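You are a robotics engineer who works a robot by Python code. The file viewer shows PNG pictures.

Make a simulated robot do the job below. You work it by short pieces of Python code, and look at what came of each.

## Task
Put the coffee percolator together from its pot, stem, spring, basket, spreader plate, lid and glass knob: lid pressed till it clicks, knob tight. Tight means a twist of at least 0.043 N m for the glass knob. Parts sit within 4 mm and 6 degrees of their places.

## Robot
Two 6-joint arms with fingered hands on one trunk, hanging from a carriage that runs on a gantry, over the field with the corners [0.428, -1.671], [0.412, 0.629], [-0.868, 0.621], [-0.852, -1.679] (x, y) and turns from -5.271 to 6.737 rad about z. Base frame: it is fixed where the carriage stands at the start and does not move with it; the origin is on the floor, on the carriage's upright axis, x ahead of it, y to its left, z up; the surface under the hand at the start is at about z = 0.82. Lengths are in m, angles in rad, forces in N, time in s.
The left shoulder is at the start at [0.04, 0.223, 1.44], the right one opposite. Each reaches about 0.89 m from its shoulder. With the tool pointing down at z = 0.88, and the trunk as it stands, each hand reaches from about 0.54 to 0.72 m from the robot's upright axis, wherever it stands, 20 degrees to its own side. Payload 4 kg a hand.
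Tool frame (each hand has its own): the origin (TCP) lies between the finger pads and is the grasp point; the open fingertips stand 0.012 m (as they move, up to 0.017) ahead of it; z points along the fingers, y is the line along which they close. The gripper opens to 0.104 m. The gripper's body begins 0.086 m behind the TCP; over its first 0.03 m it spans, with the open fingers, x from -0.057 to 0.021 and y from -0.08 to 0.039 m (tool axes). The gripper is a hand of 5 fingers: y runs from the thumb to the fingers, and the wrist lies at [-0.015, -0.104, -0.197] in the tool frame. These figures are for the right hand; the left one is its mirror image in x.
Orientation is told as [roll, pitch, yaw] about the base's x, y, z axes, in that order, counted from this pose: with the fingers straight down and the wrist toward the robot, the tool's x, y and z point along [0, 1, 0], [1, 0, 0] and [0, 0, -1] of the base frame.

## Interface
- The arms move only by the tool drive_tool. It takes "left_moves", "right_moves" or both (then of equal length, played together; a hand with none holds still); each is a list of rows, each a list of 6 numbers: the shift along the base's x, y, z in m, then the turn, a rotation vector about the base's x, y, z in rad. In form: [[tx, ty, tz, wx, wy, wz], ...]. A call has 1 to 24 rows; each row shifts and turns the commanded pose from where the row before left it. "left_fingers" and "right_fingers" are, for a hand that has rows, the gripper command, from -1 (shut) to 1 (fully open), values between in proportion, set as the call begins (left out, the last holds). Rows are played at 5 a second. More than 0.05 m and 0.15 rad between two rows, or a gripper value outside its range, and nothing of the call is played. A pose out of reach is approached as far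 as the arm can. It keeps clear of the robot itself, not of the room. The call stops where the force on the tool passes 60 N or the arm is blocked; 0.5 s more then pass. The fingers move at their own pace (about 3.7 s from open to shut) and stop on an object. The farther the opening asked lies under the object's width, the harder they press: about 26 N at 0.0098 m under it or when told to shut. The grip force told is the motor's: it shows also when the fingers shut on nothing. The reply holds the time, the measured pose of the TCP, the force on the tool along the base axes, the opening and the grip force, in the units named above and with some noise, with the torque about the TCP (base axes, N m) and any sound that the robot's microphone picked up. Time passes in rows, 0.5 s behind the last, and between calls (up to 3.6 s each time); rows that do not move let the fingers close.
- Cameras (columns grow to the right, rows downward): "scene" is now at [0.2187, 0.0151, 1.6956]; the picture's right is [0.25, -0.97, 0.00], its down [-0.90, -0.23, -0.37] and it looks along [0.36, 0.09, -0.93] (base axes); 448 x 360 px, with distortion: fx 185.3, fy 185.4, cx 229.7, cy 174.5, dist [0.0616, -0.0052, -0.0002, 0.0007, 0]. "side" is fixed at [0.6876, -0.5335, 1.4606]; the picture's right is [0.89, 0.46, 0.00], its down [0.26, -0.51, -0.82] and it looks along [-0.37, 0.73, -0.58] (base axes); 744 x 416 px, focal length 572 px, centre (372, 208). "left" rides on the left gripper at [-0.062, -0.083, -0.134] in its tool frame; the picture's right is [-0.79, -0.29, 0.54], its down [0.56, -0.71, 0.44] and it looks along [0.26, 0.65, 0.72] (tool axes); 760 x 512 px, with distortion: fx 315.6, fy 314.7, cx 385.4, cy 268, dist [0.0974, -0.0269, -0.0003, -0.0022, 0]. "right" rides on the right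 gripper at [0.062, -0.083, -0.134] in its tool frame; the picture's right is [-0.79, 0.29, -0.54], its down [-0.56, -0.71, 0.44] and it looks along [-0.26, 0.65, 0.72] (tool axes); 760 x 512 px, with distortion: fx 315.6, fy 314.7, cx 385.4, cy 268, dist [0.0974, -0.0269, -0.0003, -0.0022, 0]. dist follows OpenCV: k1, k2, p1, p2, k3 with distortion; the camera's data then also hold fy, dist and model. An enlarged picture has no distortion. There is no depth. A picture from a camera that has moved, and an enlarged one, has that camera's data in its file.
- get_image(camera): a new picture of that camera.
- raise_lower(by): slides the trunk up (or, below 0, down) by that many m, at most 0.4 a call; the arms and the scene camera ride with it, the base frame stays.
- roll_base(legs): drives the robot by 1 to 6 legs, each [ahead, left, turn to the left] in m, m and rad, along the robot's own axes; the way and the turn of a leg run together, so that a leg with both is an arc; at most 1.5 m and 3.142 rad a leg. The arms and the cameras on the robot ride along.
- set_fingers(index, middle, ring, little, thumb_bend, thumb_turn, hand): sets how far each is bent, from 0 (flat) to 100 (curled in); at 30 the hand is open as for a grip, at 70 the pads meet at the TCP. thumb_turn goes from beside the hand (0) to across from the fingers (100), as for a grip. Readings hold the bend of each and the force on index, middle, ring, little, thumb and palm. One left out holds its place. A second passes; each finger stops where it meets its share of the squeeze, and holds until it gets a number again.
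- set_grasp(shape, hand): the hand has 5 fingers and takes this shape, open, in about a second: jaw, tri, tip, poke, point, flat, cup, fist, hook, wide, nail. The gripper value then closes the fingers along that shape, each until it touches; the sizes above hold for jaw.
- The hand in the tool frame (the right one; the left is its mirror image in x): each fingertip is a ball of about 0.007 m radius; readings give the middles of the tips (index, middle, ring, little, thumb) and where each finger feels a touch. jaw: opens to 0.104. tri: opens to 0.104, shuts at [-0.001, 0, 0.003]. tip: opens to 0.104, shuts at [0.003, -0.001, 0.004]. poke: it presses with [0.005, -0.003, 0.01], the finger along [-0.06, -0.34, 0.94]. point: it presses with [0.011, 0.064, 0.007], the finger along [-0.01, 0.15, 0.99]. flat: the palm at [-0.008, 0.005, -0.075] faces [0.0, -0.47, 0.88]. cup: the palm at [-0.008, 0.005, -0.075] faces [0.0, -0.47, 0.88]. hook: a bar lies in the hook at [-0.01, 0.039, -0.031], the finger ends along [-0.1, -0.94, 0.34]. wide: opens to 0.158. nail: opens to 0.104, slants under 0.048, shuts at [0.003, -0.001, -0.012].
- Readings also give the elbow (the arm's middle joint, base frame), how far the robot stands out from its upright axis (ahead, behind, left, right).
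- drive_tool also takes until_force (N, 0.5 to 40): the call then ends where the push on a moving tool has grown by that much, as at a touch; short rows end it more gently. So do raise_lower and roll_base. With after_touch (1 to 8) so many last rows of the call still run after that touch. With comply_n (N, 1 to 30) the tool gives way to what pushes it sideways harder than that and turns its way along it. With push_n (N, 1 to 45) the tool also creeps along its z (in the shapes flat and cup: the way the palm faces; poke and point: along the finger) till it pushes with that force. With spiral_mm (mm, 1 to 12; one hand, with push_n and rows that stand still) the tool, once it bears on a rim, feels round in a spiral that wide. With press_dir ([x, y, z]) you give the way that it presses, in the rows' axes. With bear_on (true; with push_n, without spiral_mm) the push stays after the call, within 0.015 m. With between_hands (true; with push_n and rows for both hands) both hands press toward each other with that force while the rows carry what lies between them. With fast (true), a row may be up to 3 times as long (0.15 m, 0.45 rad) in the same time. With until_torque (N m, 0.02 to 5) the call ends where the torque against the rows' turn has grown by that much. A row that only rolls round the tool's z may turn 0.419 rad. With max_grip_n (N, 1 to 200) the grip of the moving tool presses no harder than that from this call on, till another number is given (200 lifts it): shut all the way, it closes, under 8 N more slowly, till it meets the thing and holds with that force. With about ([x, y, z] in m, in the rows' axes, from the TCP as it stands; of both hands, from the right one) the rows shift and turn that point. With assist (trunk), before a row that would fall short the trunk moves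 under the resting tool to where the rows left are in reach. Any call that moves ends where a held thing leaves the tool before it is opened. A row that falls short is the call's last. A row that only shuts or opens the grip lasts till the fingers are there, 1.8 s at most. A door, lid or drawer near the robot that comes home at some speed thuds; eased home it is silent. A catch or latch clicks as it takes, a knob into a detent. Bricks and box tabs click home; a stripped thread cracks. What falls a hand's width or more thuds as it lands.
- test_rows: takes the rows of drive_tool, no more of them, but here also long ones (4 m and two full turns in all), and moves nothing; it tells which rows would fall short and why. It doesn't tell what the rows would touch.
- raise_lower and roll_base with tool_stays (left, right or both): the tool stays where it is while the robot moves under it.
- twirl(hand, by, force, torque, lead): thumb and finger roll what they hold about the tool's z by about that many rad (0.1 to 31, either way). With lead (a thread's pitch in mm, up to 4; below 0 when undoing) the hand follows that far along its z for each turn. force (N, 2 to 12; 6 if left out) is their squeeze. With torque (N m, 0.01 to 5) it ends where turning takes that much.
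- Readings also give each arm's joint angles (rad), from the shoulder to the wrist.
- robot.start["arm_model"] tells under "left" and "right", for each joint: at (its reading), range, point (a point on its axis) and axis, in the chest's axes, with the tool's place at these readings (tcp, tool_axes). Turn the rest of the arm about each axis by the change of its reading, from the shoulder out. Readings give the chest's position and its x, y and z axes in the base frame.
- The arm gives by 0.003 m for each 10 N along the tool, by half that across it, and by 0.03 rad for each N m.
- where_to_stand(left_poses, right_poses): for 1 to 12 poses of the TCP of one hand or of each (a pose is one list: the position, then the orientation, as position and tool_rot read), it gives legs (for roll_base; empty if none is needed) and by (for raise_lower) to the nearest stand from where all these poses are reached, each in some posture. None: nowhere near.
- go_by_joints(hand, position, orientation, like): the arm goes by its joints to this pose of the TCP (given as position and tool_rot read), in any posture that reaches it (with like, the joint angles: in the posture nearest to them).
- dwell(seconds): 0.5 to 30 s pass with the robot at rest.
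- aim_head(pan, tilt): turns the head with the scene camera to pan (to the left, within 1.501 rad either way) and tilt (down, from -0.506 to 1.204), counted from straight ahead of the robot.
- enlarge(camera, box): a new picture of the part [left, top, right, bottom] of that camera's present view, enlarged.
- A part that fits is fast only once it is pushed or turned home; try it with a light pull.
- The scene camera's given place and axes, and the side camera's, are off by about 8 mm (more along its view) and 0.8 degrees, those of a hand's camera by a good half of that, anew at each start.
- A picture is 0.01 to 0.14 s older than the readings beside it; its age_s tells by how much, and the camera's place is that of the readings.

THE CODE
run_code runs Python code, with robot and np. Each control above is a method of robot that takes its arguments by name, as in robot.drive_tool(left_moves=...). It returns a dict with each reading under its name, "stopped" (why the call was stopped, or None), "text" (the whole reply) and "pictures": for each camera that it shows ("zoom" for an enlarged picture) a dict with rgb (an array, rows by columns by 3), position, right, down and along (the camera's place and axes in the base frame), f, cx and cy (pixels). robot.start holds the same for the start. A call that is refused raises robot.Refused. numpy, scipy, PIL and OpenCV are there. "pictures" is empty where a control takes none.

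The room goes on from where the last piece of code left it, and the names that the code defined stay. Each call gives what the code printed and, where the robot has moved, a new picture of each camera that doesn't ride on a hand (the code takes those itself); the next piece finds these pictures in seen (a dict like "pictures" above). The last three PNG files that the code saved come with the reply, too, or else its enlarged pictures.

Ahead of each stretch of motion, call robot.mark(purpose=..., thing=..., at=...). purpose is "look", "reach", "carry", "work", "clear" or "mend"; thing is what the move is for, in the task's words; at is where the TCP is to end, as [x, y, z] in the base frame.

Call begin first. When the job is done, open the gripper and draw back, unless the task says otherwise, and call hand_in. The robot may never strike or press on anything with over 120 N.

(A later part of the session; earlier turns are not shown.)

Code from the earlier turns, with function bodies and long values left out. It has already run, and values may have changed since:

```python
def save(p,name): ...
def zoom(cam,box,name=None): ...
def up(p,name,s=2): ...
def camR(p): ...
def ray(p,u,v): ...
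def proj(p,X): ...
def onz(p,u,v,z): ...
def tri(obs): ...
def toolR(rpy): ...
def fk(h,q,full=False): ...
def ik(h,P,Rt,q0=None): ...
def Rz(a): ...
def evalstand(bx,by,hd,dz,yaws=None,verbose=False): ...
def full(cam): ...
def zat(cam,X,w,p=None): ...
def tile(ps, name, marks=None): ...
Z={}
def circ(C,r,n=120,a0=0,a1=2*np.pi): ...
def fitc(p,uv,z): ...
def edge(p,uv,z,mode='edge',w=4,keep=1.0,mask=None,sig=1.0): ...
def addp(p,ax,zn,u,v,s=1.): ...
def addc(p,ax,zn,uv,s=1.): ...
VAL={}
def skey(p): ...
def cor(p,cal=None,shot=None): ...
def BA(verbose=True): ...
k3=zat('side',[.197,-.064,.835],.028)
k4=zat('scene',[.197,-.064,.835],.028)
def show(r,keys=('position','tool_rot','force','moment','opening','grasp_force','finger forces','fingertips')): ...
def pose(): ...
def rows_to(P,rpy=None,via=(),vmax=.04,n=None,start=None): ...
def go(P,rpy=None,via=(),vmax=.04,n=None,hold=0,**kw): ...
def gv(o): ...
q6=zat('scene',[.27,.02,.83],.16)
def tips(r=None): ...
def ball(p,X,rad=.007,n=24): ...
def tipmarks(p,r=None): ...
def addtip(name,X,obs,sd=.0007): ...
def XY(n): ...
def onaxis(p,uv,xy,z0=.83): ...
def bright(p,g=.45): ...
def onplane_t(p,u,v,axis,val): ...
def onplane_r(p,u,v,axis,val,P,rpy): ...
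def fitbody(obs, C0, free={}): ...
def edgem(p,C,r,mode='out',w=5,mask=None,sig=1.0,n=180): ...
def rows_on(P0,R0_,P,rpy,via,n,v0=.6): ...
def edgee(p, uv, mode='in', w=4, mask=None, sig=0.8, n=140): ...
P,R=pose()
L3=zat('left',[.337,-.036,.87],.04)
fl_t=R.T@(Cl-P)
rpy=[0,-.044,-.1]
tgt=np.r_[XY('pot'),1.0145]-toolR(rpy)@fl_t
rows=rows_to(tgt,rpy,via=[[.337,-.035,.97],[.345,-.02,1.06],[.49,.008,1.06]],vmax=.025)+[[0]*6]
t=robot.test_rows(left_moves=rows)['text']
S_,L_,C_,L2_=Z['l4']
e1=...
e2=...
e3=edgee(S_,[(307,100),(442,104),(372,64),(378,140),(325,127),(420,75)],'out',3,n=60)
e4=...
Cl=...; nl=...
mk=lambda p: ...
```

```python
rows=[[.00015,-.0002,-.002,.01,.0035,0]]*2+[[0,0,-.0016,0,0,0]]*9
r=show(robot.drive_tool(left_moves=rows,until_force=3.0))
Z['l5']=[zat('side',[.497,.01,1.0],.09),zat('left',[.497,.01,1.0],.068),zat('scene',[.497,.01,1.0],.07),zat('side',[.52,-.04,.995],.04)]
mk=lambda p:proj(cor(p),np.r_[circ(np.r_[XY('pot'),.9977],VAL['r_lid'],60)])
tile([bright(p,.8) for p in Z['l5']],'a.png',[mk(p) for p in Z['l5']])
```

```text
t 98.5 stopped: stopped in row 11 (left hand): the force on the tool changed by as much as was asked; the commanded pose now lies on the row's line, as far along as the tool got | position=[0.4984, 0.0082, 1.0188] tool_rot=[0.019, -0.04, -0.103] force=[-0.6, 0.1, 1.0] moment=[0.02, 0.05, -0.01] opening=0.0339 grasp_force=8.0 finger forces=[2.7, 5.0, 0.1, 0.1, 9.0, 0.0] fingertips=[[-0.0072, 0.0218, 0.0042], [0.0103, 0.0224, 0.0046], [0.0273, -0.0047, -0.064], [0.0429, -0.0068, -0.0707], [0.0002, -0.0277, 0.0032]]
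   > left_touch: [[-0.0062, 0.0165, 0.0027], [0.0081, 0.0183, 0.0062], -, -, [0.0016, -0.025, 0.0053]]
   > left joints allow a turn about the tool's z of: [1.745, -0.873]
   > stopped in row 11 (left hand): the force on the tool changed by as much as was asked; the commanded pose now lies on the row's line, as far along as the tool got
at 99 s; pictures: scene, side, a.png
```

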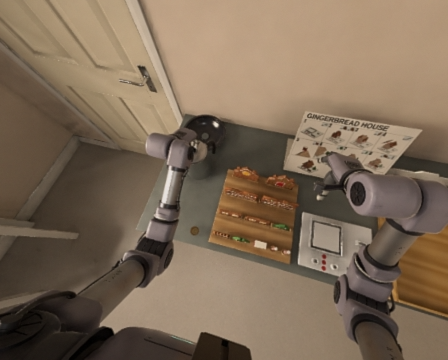

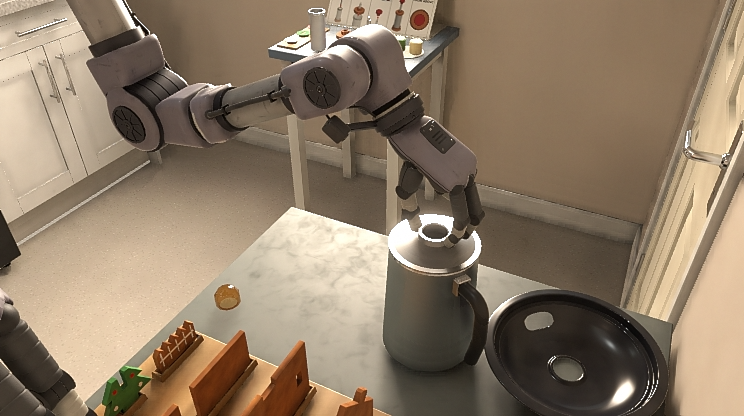

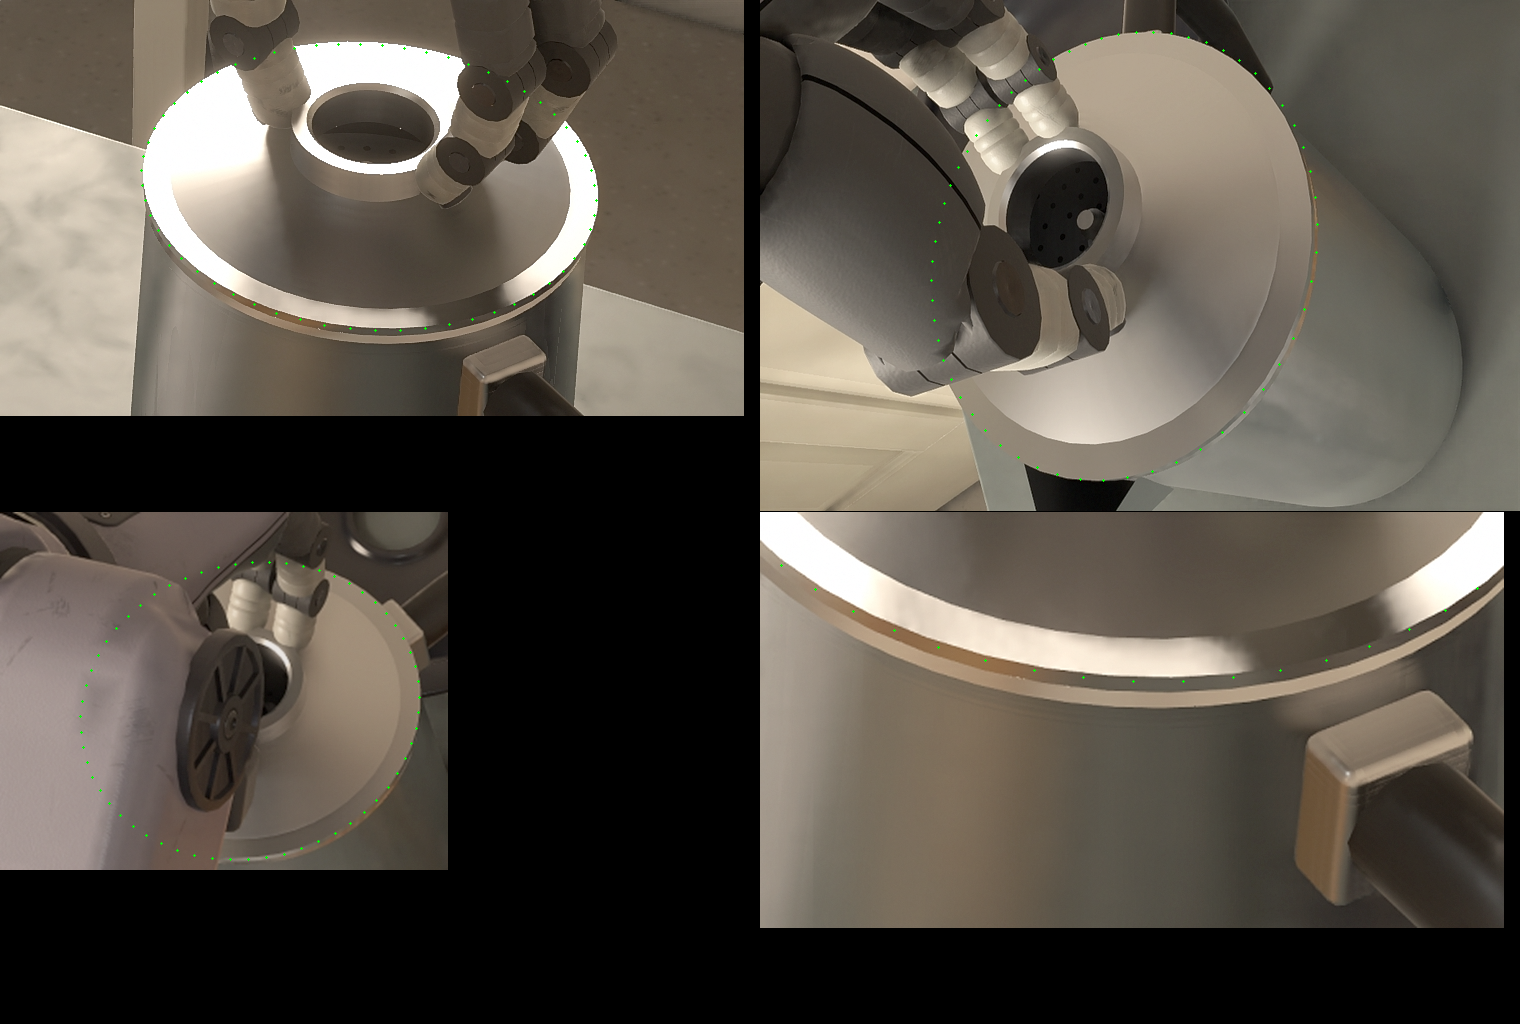

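```python
robot.mark(purpose='work',thing='lid',at=[.4984,.0082,1.015])
r=show(robot.drive_tool(left_moves=[[0]*6]*8,push_n=20))
Z['l6']=[zat('side',[.497,.01,1.0],.09),zat('left',[.497,.01,1.0],.068),zat('scene',[.497,.01,1.0],.07),zat('side',[.52,-.04,.995],.04)]
tile([bright(p,.8) for p in Z['l6']],'a.png',[mk(p) for p in Z['l6']])
```

```text
t 100.3 stopped: None | position=[0.5003, 0.0086, 1.0168] tool_rot=[0.021, -0.034, -0.099] force=[-6.4, -2.8, 19.4] moment=[0.06, 0.48, 0.05] opening=0.0337 grasp_force=8.1 finger forces=[1.5, 6.4, 0.0, 0.1, 23.5, 0.0] fingertips=[[-0.0074, 0.0212, 0.004], [0.0096, 0.0205, 0.0039], [0.0273, -0.0047, -0.064], [0.0429, -0.0068, -0.0707], [-0.0009, -0.0295, 0.0025]]
   > left_mean force: [-4.94, -1.67, 16.07]
   > left_touch: [[-0.0066, 0.0147, 0.0042], [0.0068, 0.016, 0.0077], -, -, [-0.0005, -0.0293, 0.0082]]
   > right_mean force: [0.09, -0.15, 0.07]
   > left joints allow a turn about the tool's z of: [1.92, -0.873]
   > heard: snap
at 100 s; pictures: scene, side, a.png
```

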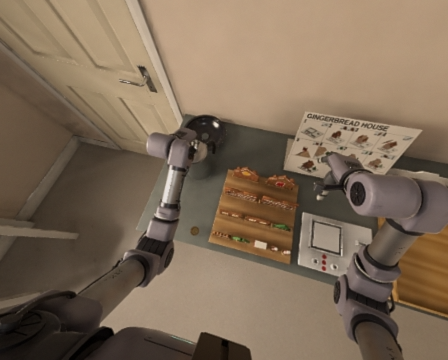

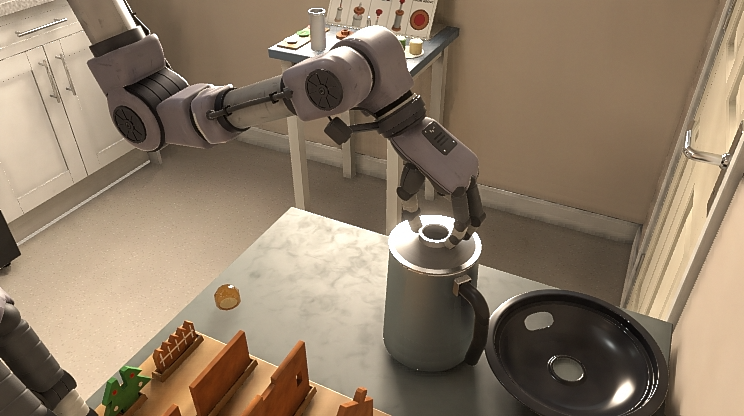

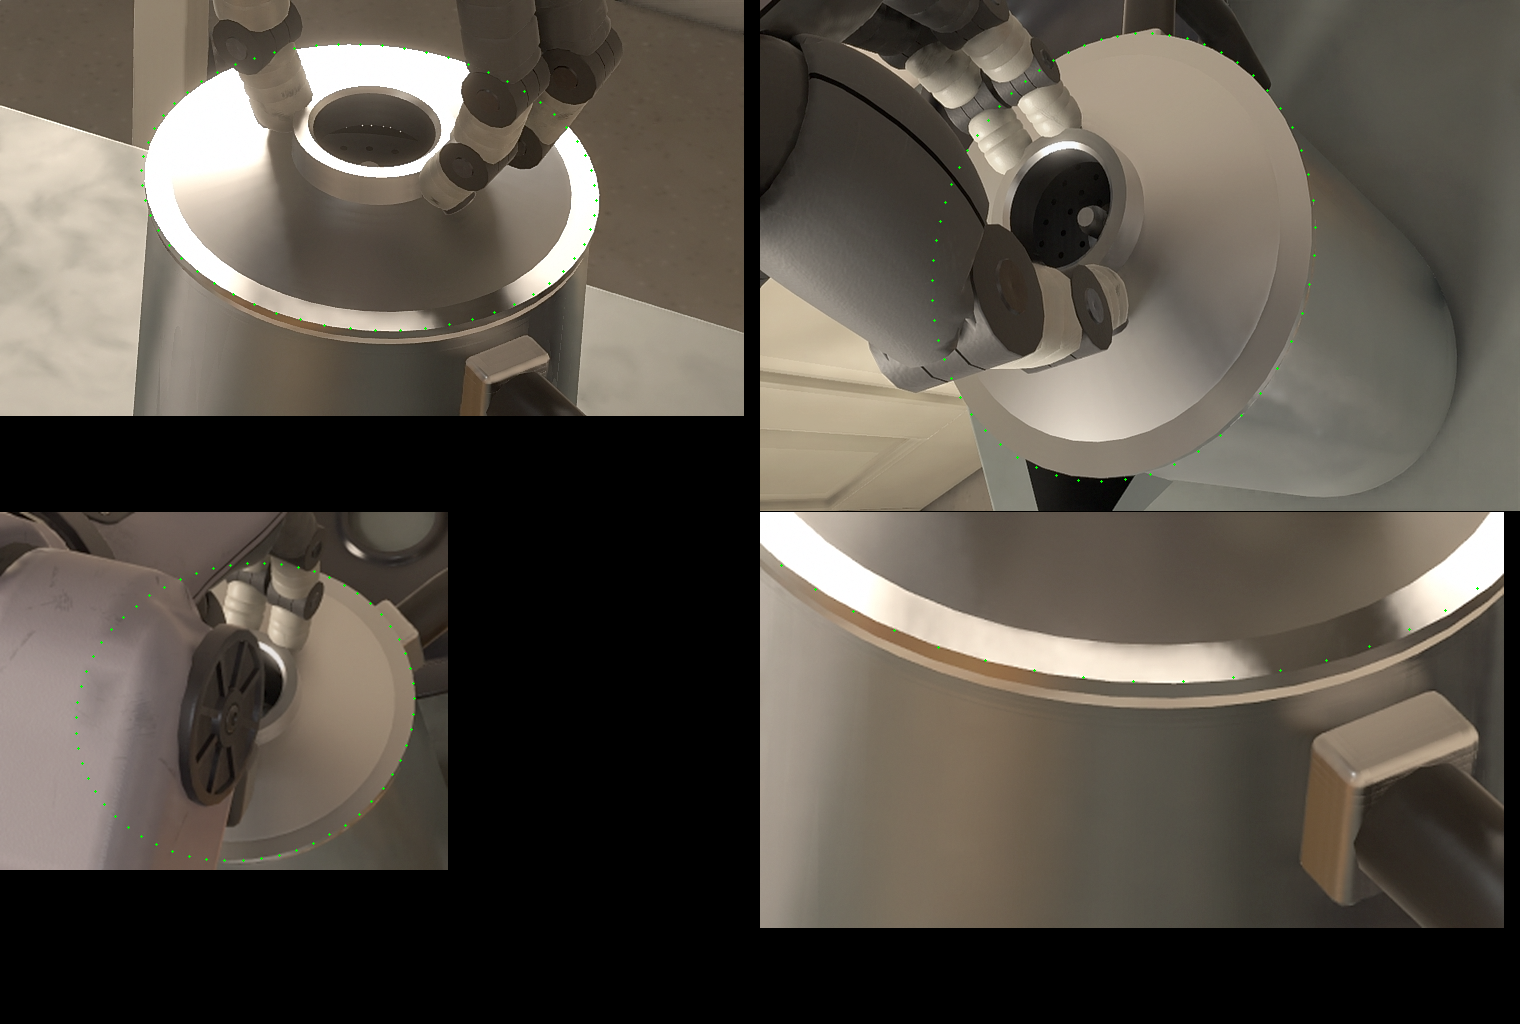

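```python
rr=robot.get_image(camera='side'); print([k for k in rr.keys()], rr.get('left_force'), rr.get('left_position'))
r=show(robot.drive_tool(left_moves=[[0,0,.0015,0,0,0]]*2+[[0]*6]*2))
```

```text
['stopped', 'text', 'taken', 'pictures'] None None
t 101.2 stopped: None | position=[0.5002, 0.008, 1.016] tool_rot=[0.022, -0.032, -0.099] force=[-2.7, -0.6, 11.6] moment=[0.05, 0.33, 0.03] opening=0.0347 grasp_force=8.4 finger forces=[2.2, 5.2, 0.0, 0.0, 17.6, 0.0] fingertips=[[-0.0074, 0.0212, 0.004], [0.0104, 0.0209, 0.0044], [0.0273, -0.0047, -0.064], [0.0429, -0.0068, -0.0707], [0.0, -0.0292, 0.0029]]
   > left_mean force: [-2.81, -0.81, 13.8]
   > left_touch: [[-0.0056, 0.0156, 0.0035], [0.0067, 0.0174, 0.0073], -, -, [-0.0004, -0.0289, 0.008]]
   > right_mean force: [0.41, 0.02, 0.44]
   > left joints allow a turn about the tool's z of: [1.92, -0.873]
at 101 s; pictures: scene, side
```

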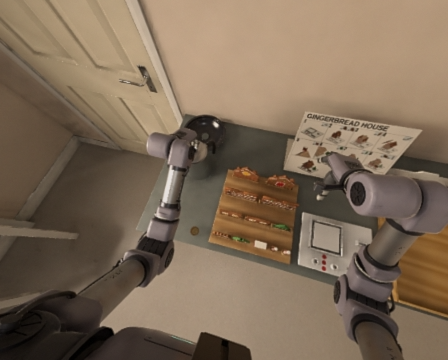

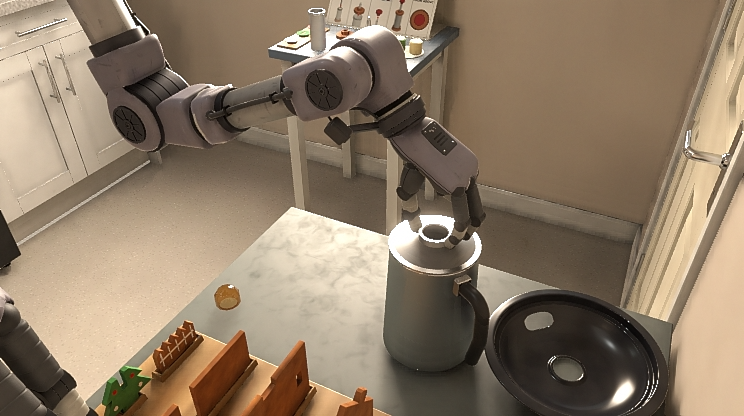

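```python
r=show(robot.drive_tool(left_moves=[[0,0,.0012,0,0,0]]*4+[[0,0,.0007,0,0,0]]*4+[[0]*6]*3,until_force=14.5))
Z['l7']=[zat('side',[.497,.01,1.0],.09),zat('side',[.52,-.04,.995],.04)]
tile([bright(p,.8) for p in Z['l7']],'a.png',[mk(p) for p in Z['l7']])
```

```text
t 103.6 stopped: None | position=[0.4988, 0.0085, 1.017] tool_rot=[0.021, -0.035, -0.099] force=[-0.3, 0.4, -2.1] moment=[0.0, -0.02, -0.01] opening=0.0341 grasp_force=8.0 finger forces=[3.0, 4.6, 0.0, 0.0, 6.8, 0.0] fingertips=[[-0.0071, 0.0227, 0.0039], [0.0101, 0.022, 0.0038], [0.0273, -0.0047, -0.064], [0.0429, -0.0068, -0.0707], [0.0, -0.0279, 0.0027]]
   > left_mean force: [0.6, 0.58, -2.64]
   > left_touch: [[-0.0065, 0.0169, 0.0039], [0.0085, 0.0167, 0.004], -, -, [0.0009, -0.023, 0.0034]]
   > right_mean force: [-0.22, -0.24, 0.21]
   > left joints allow a turn about the tool's z of: [1.745, -0.873]
at 104 s; pictures: scene, side, a.png
```

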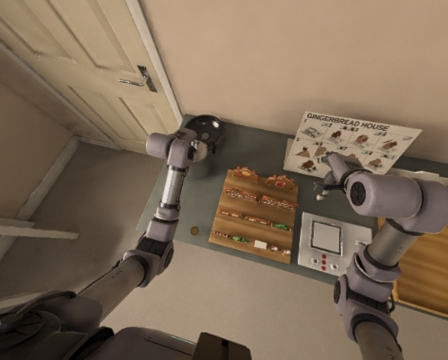

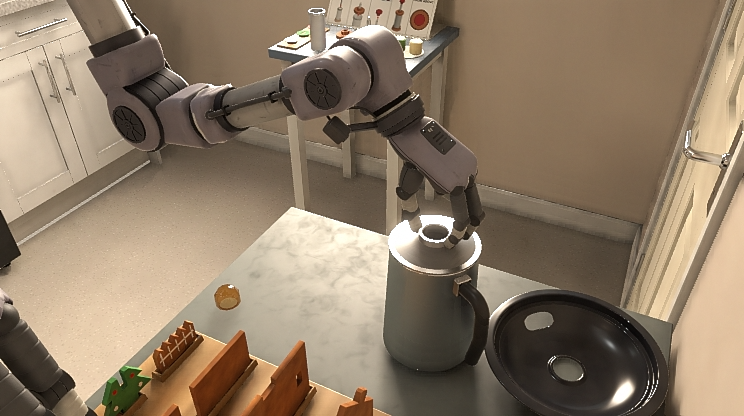

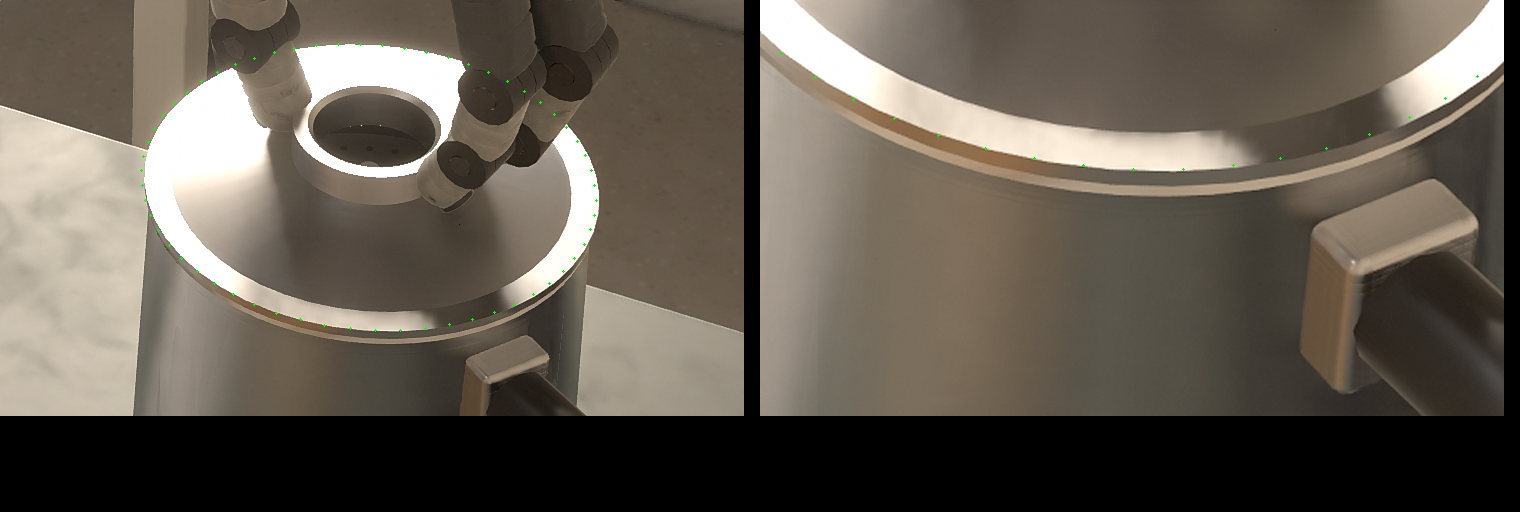

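```python
k6=zat('side',[.196,-.066,.838],.038); k7=zat('scene',[.196,-.066,.835],.03)
for z in (.8192,.823,.827):
    V=np.array([onz(cor(k3),u,v-512,z) for u,v in [(175,830),(237,880),(337,897),(443,875),(530,820),(570,742)]])
    C,rr,res=fitc(cor(k3),[(u,v-512) for u,v in [(175,830),(237,880),(337,897),(443,875),(530,820),(570,742)]],z)
    print(z,C,rr,np.degrees(np.arctan2(*(V-C)[:,[1,0]].T)).round(0))
for z in (.825,.84):print(onz(cor(k4),255,197,z),fitc(cor(k4),[(181,200),(329,200),(250,117),(258,277)],z)[:2])
print(tri([(cor(k4),255,197),(cor(q6),296.5,278)]))
def stretch(p):
    q=dict(p); a_=np.asarray(p['rgb']).astype(float); lo,hi=np.percentile(a_,1),np.percentile(a_,99); q['rgb']=np.clip((a_-lo)/(hi-lo)*255,0,255).astype(np.uint8); return q
up(k6,'a.png'); up(stretch(k7),'b.png'); up(stretch(k4),'c.png')
```

```text
0.8192 [ 0.1912 -0.063   0.8192] 0.019626296847548432 [-121.  -91.  -60.  -30.   -1.   31.]
0.823 [ 0.1941 -0.0658  0.823 ] 0.019509835550619362 [-121.  -91.  -60.  -30.   -1.   31.]
0.827 [ 0.1972 -0.0687  0.827 ] 0.019387245502473907 [-121.  -91.  -60.  -30.   -1.   31.]
[ 0.1948 -0.0687  0.825 ] (array([ 0.1949, -0.0686,  0.825 ]), np.float64(0.019575166594328834))
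[ 0.1952 -0.0673  0.84  ] (array([ 0.1953, -0.0672,  0.84  ]), np.float64(0.019241027705838742))
(array([ 0.1951, -0.0674,  0.8381]), [0.0, 0.0])
at 104 s; pictures: a.png, b.png, c.png
```

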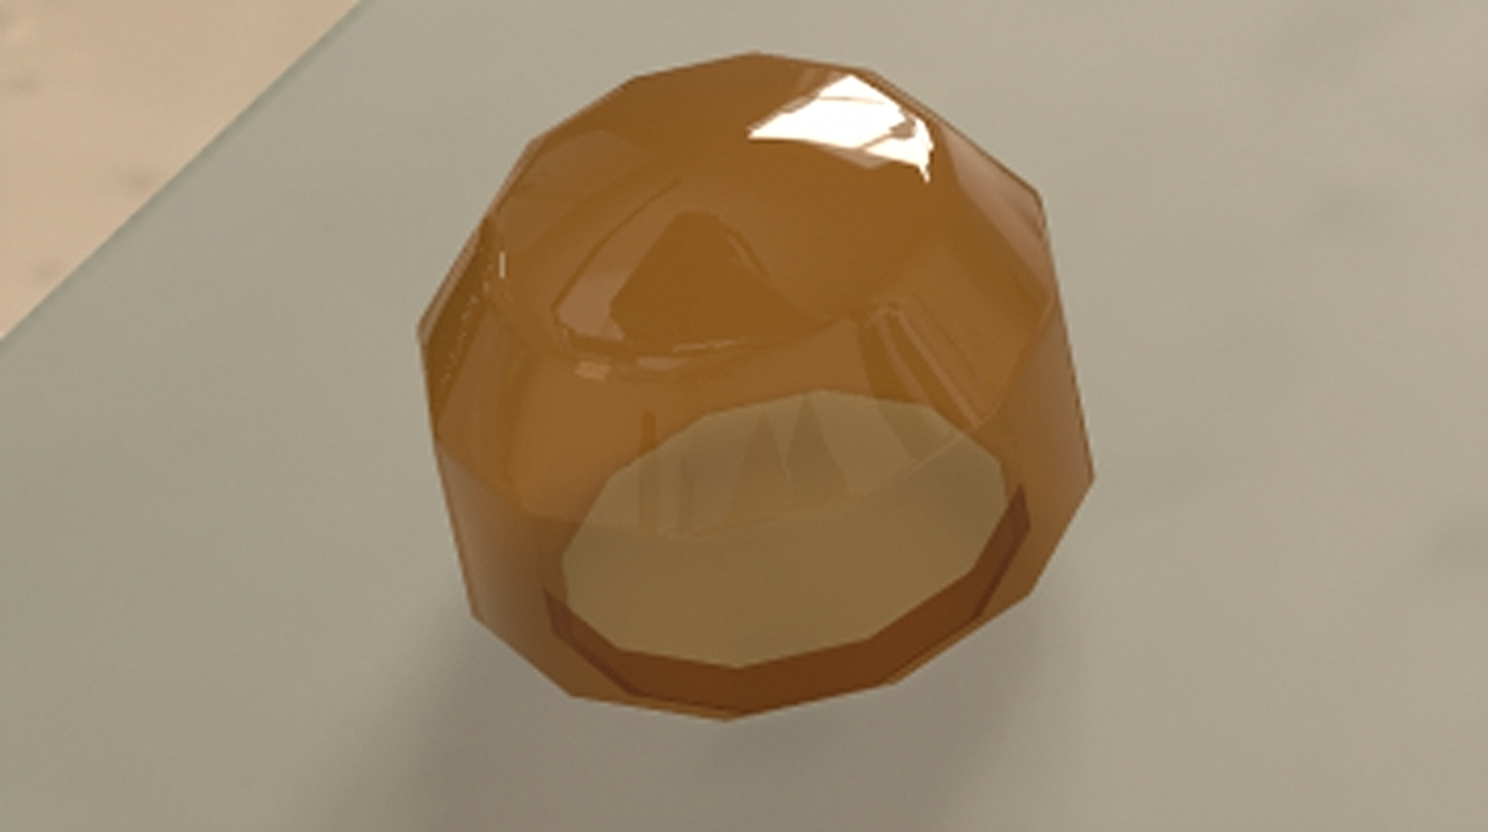

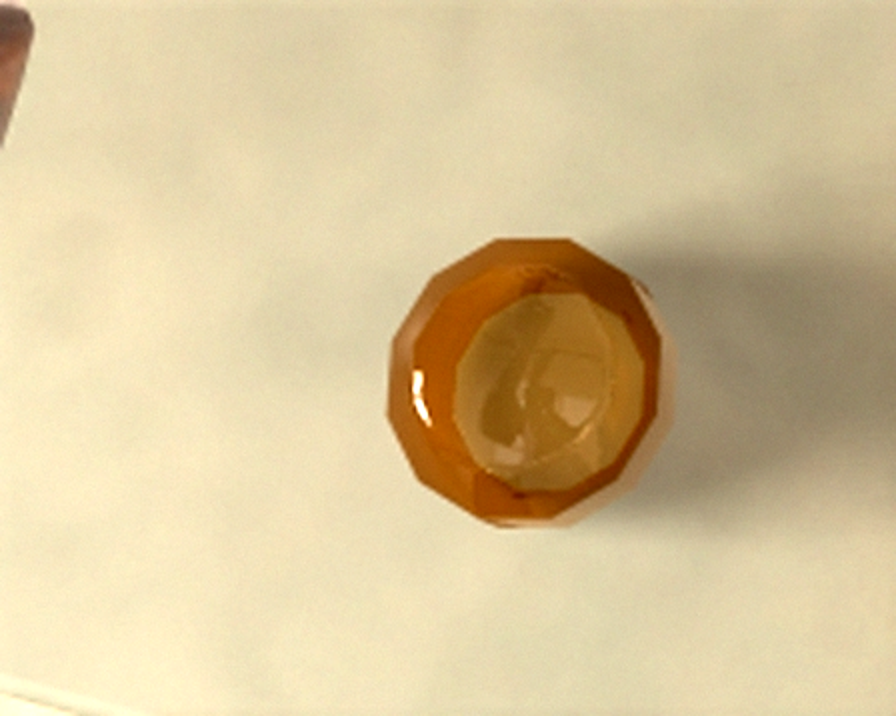

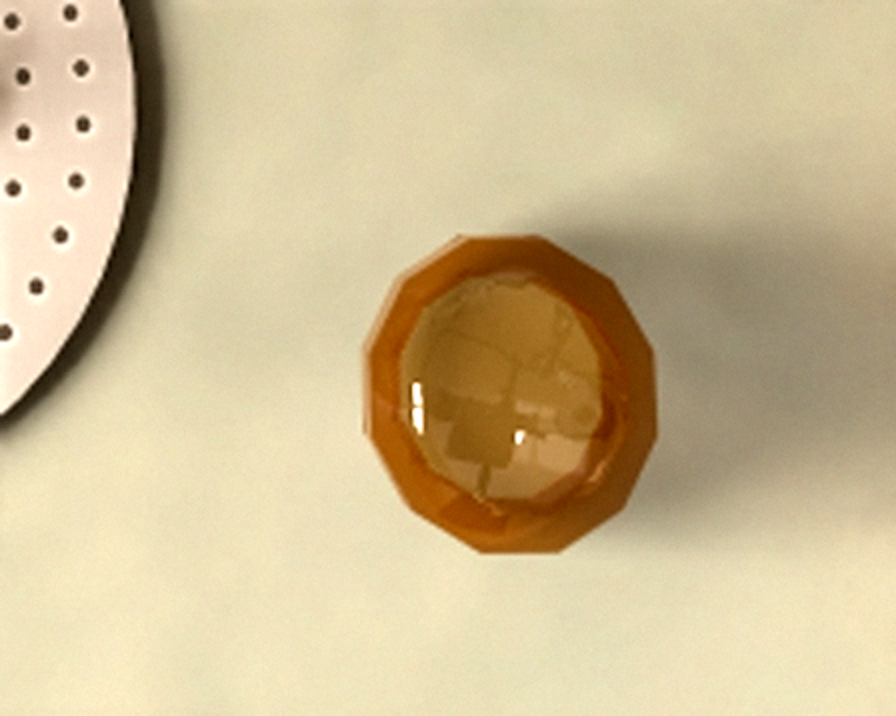

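```python
KN=np.array([.1952,-.0671])
robot.mark(purpose='clear',thing='lid',at=[.499,.0085,1.05])
r=show(robot.drive_tool(left_moves=[[0]*6],left_fingers=gv(.052)))
robot.mark(purpose='reach',thing='glass knob',at=[.196,-.064,.838])
rows=rows_to([.197,-.064,.888],[0,-.02,-.7],via=[[.499,.0085,1.065],[.36,-.015,1.06],[.197,-.064,.97]],vmax=.035)
t=robot.test_rows(left_moves=rows)['text']; print(t)
if t.startswith('every row'):
    r=show(robot.drive_tool(left_moves=rows))
    r=show(robot.set_grasp(shape='tip',hand='left'))
    Z['k1']=[zat('side',[.195,-.067,.86],.07),zat('left',[.195,-.067,.835],.04),zat('side',[.4975,.01,1.005],.07),zat('scene',[.4975,.01,1.005],.065)]
    mk=lambda p:proj(cor(p),np.r_[circ(np.r_[KN,.8247],.0195,12,-.017,2*np.pi-.017),circ(np.r_[KN,.842],.0195,12,-.017,2*np.pi-.017)])
    tile([bright(p,.8) for p in Z['k1']],'a.png',[mk(p) for p in Z['k1']])
```

```text
t 105.3 stopped: None | position=[0.4986, 0.0085, 1.0187] tool_rot=[0.021, -0.035, -0.099] force=[-0.5, 0.3, -1.0] moment=[0.03, -0.01, 0.02] opening=0.0522 grasp_force=0.0 finger forces=[0.0, 0.0, 0.0, 0.0, 0.0, 0.0] fingertips=[[-0.0082, 0.0334, 0.0037], [0.01, 0.0326, 0.0043], [0.0263, -0.0066, -0.0564], [0.0426, -0.0102, -0.0623], [-0.0012, -0.035, 0.0026]]
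   > left_mean force: [-0.09, 0.14, -0.82]
   > right_mean force: [-0.09, 0.04, 0.11]
   > left joints allow a turn about the tool's z of: [1.745, -0.873]
every row is in reach
left fingertips at the last pose, as now bent (base frame): [[0.218, -0.092, 0.884], [0.23, -0.078, 0.884], [0.208, -0.039, 0.943], [0.216, -0.025, 0.949], [0.17, -0.042, 0.884]]
t 109.4 stopped: None | position=[0.1988, -0.0628, 0.8883] tool_rot=[0.005, -0.027, -0.7] force=[-0.1, -0.6, 0.1] moment=[-0.06, -0.04, 0.02] opening=0.0518 grasp_force=0.2 finger forces=[0.1, 0.0, 0.0, 0.0, 0.0, 0.1] fingertips=[[-0.0082, 0.0334, 0.0037], [0.01, 0.0326, 0.0043], [0.0258, -0.0069, -0.0556], [0.0426, -0.0102, -0.0623], [-0.0001, -0.0339, 0.0028]]
   > left joints allow a turn about the tool's z of: [1.396, -0.349]
t 110.3 stopped: None | position=[0.1962, -0.0644, 0.8893] tool_rot=[0.005, -0.028, -0.699] force=[0.3, 0.1, 0.1] moment=[0.02, 0.03, 0.04] opening=0.097 grasp_force=0.1 finger forces=[0.1, 0.0, 0.1, 0.0, 0.0, 0.0] fingertips=[[-0.0105, 0.0558, 0.004], [0.011, -0.0042, -0.0436], [0.0258, -0.0069, -0.0556], [0.0426, -0.0102, -0.0623], [0.0001, -0.0594, 0.0027]]
at 111 s; pictures: scene, side, a.png
```

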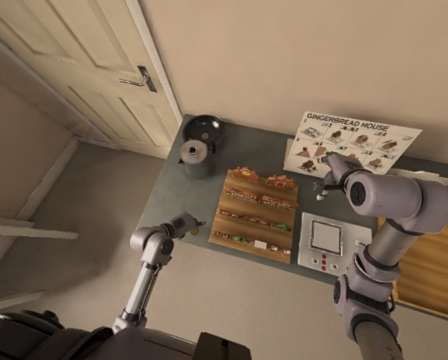

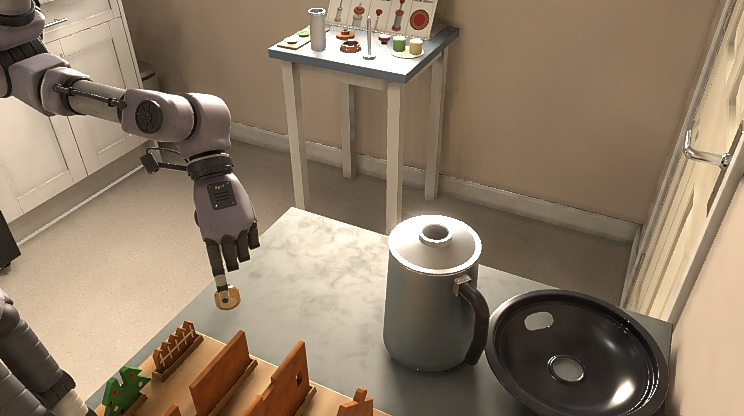

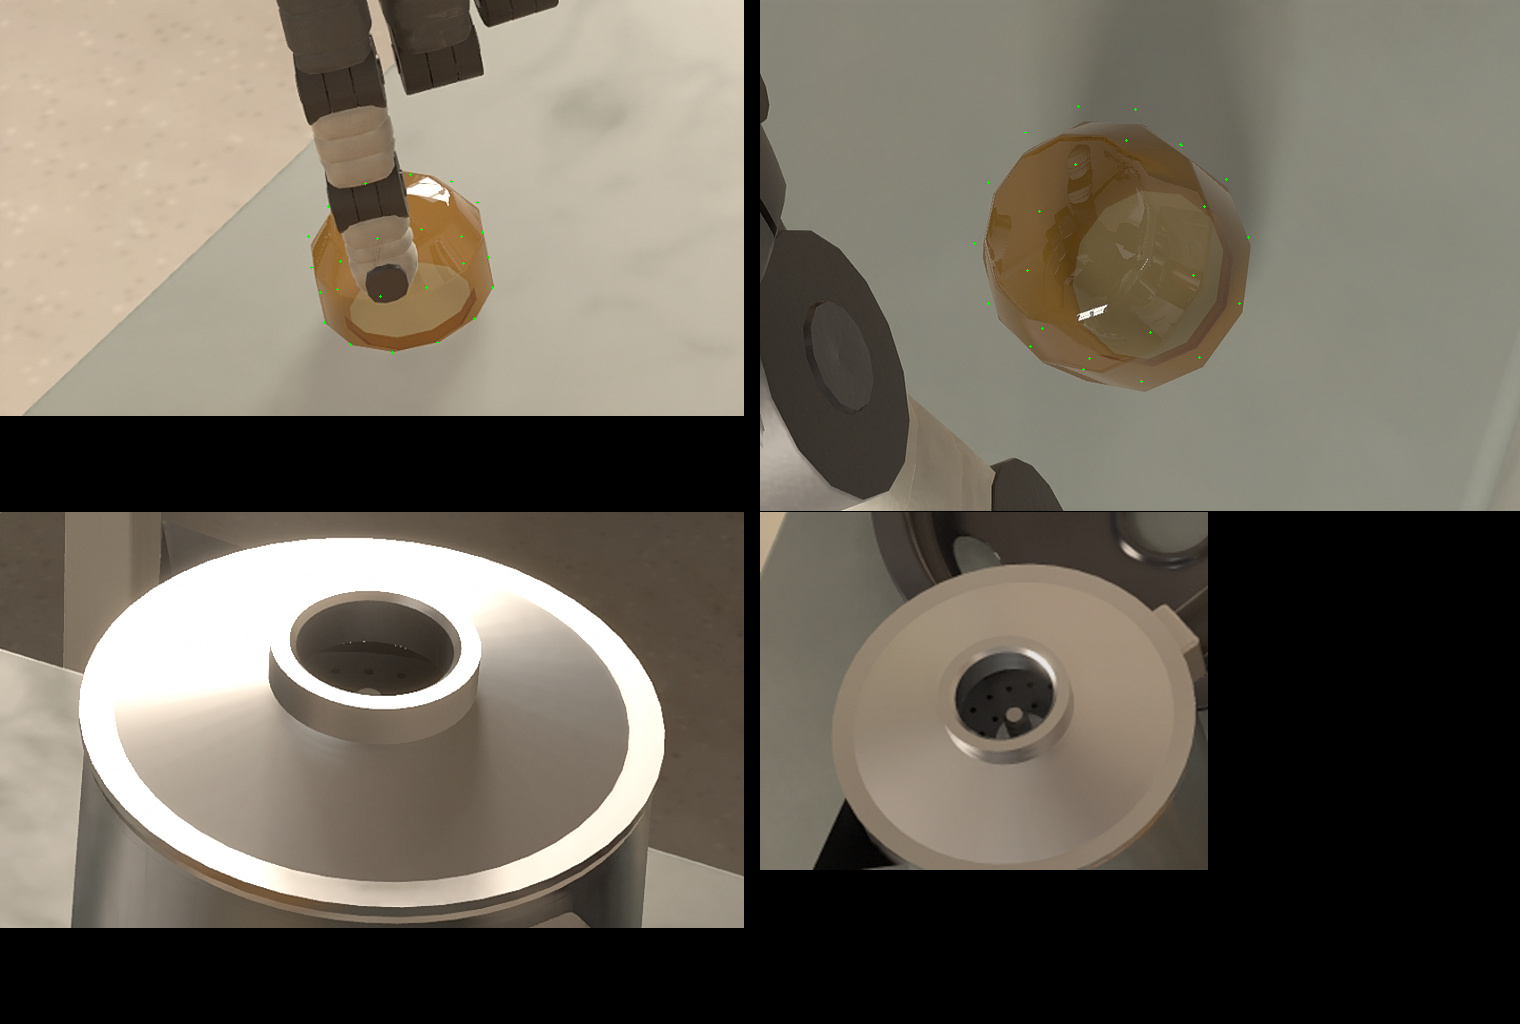

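```python
L_=Z['k1'][1]
V=np.array([onz(cor(L_),u,v,.8247) for u,v in [(490,246),(482,312),(443,366),(385,391)]]); M=circ(np.r_[KN,.8247],.0195,12,-.017,2*np.pi-.017)
off=np.mean([v-M[np.argmin(np.linalg.norm(M-v,axis=1))] for v in V],0); print(off)
KN2=KN+off[:2]*.8
rpy=[0,-.025,-.645]; tgt=np.r_[KN2,.8335]-toolR(rpy)@[-.004,0,.0035]; print(tgt)
robot.mark(purpose='reach',thing='glass knob',at=tgt.tolist())
r=go(tgt,rpy,n=8,left_fingers=gv(.05),until_force=3)
P,R=pose(); print('knob in tool',R.T@(np.r_[KN2,.8335]-P))
Z['k2']=[zat('side',[.195,-.067,.84],.05),zat('left',[.195,-.067,.835],.04),zat('scene',[.195,-.067,.835],.05)]
tile([bright(p,.8) for p in Z['k2']],'a.png',[mk(p) for p in Z['k2']])
```

```text
[-0.001  0.001  0.   ]
[ 0.1968 -0.0631  0.837 ]
t 113.5 stopped: None | position=[0.1974, -0.0634, 0.8329] tool_rot=[-0.002, -0.024, -0.652] force=[1.3, 0.2, 0.1] moment=[-0.01, -0.02, -0.01] opening=0.0502 grasp_force=0.1 finger forces=[0.0, 0.0, 0.0, 0.0, 0.1, 0.0] fingertips=[[-0.008, 0.031, 0.0042], [0.0094, -0.0041, -0.0469], [0.0258, -0.0069, -0.0556], [0.0418, -0.01, -0.0614], [-0.0001, -0.0325, 0.0022]]
   > left joints allow a turn about the tool's z of: [1.745, -0.349]
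knob in tool [-0.0041 -0.0006 -0.0006]
at 114 s; pictures: scene, side, a.png
```

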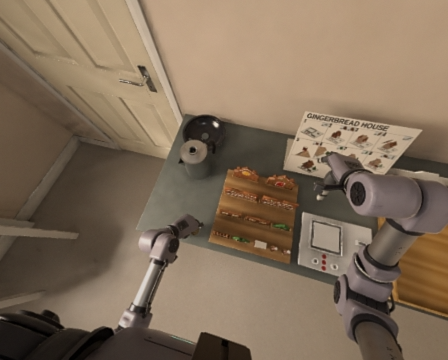

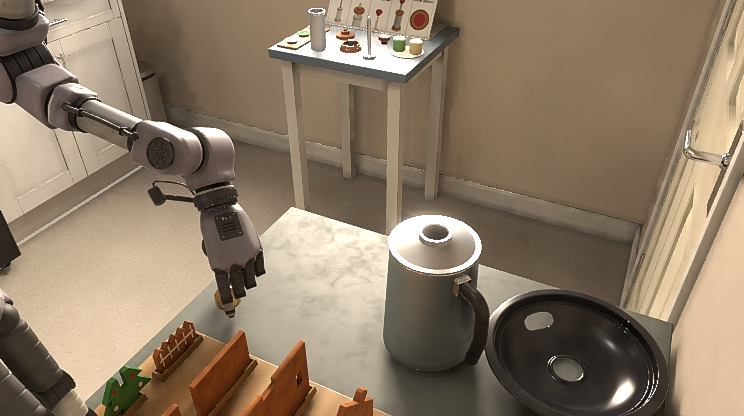

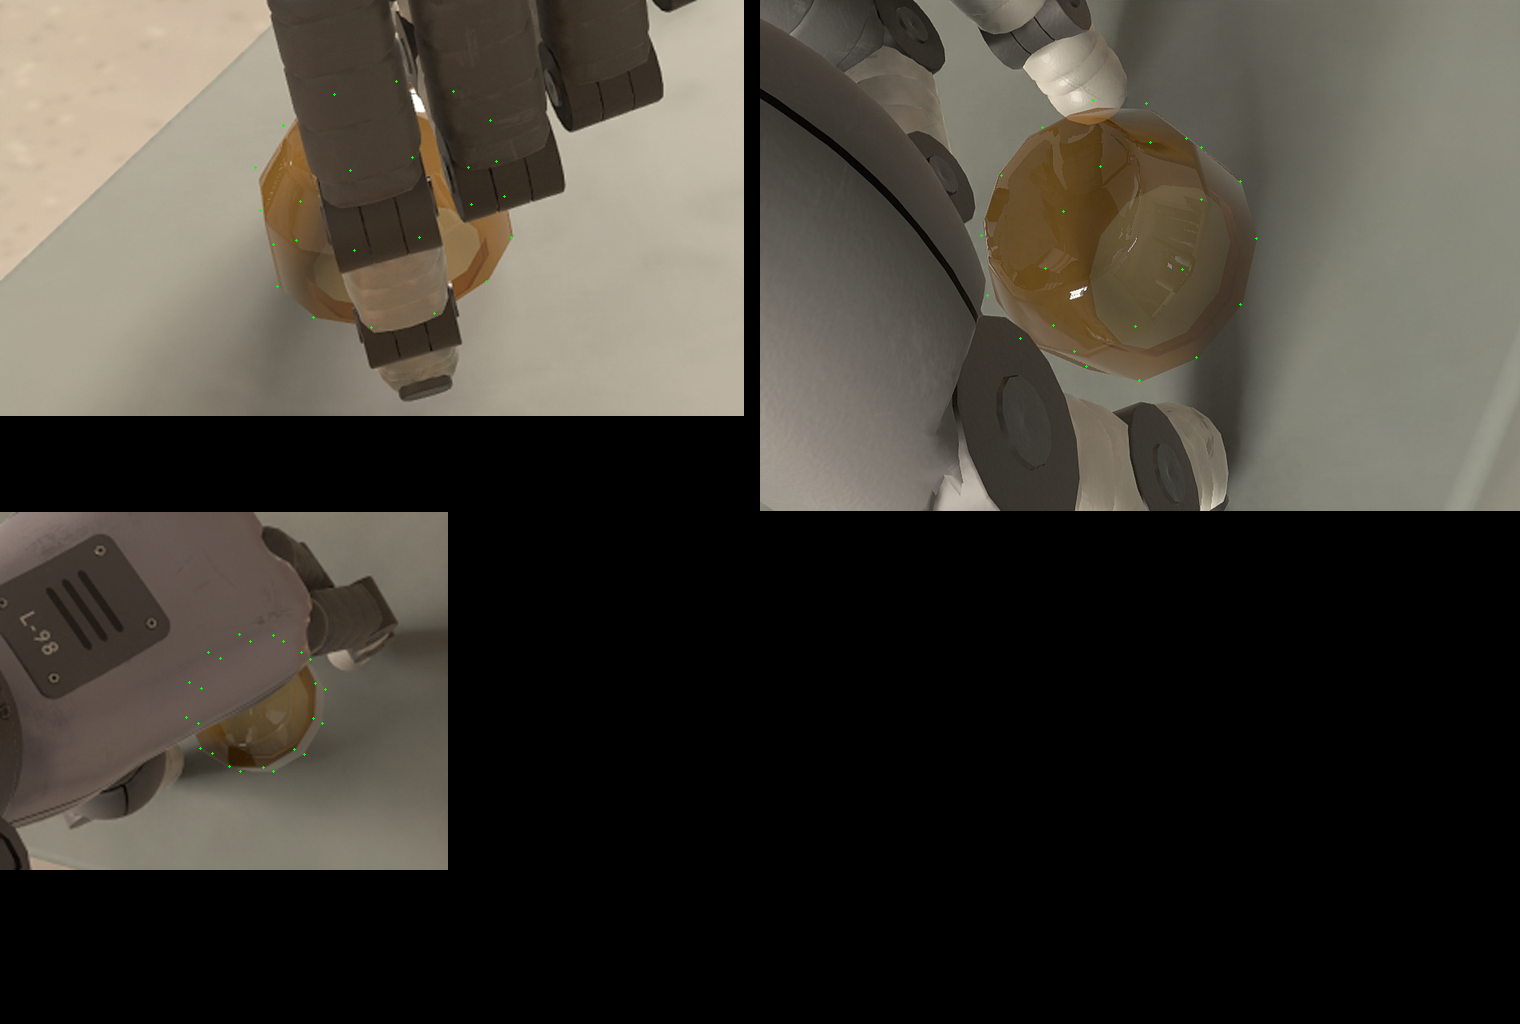

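```python
r=show(robot.drive_tool(left_moves=[[0,0,.003,0,0,0]],left_fingers=gv(.044)))
r=show(robot.drive_tool(left_moves=[[0]*6],left_fingers=-1,max_grip_n=5))
P,R=pose(); print('knob in tool',R.T@(np.r_[KN2,.8335]-P))
Z['k3']=[zat('side',[.195,-.067,.84],.05),zat('left',[.195,-.067,.835],.04),zat('scene',[.195,-.067,.835],.05)]
tile([bright(p,.8) for p in Z['k3']],'a.png',[mk(p) for p in Z['k3']])
S_,C_=Z['k1'][2:]
e1=edgee(S_,[(80,195),(350,26),(664,222),(400,395),(160,310),(590,337)],'in',3,mask=lambda u,v:v<300)
e3=edgee(S_,[(289,130),(461,134),(370,78),(380,184),(312,168),(435,93)],'out',3,n=60)
e2=edgee(C_,[(72,225),(270,52),(436,195),(120,322),(140,105),(385,310)],'in',3,mask=lambda u,v:u<380 and v<260)
Cl,nl=fitbody([(S_,0,VAL['r_lid'],e1),(C_,0,VAL['r_lid'],e2),(S_,'h','rn',e3),(C_,'h',None,(245.5,182))],[.497,.01,.998],{'h':.0165,'rn':.017})
```

```text
t 114.2 stopped: None | position=[0.1988, -0.063, 0.8377] tool_rot=[-0.002, -0.024, -0.652] force=[-0.5, 0.6, -0.6] moment=[0.03, -0.03, 0.02] opening=0.0451 grasp_force=0.0 finger forces=[0.0, 0.0, 0.0, 0.1, 0.1, 0.0] fingertips=[[-0.0086, 0.0279, 0.0044], [0.0096, -0.0045, -0.0461], [0.026, -0.0069, -0.0551], [0.0418, -0.0102, -0.063], [0.0003, -0.0311, 0.003]]
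   > left joints allow a turn about the tool's z of: [1.745, -0.349]
t 115.5 stopped: None | position=[0.1989, -0.063, 0.8375] tool_rot=[-0.002, -0.024, -0.652] force=[0.5, 1.2, -0.4] moment=[0.01, -0.01, -0.01] opening=0.0322 grasp_force=5.1 finger forces=[5.0, 0.1, 0.1, 0.0, 4.9, 0.0] fingertips=[[-0.0073, 0.0216, 0.0044], [0.0094, -0.0038, -0.052], [0.0263, -0.007, -0.0599], [0.042, -0.0096, -0.0651], [0.0008, -0.0269, 0.0026]]
   > left_mean force: [-0.08, -0.01, 0.07]
   > left_touch: [[-0.0074, 0.0171, 0.0039], -, -, -, [-0.0001, -0.0209, 0.0023]]
   > right_mean force: [-0.24, -0.27, 0.17]
   > left joints allow a turn about the tool's z of: [1.745, -0.349]
knob in tool [-0.0053 -0.0016  0.004 ]
C [0.4979 0.0097 0.9978] n [ 0.004  -0.0048  1.    ] {'h': np.float64(0.0179), 'rn': np.float64(0.017)} res [3.0, 2.0, 2.9, 2.8]
at 115 s; pictures: scene, side, a.png
```

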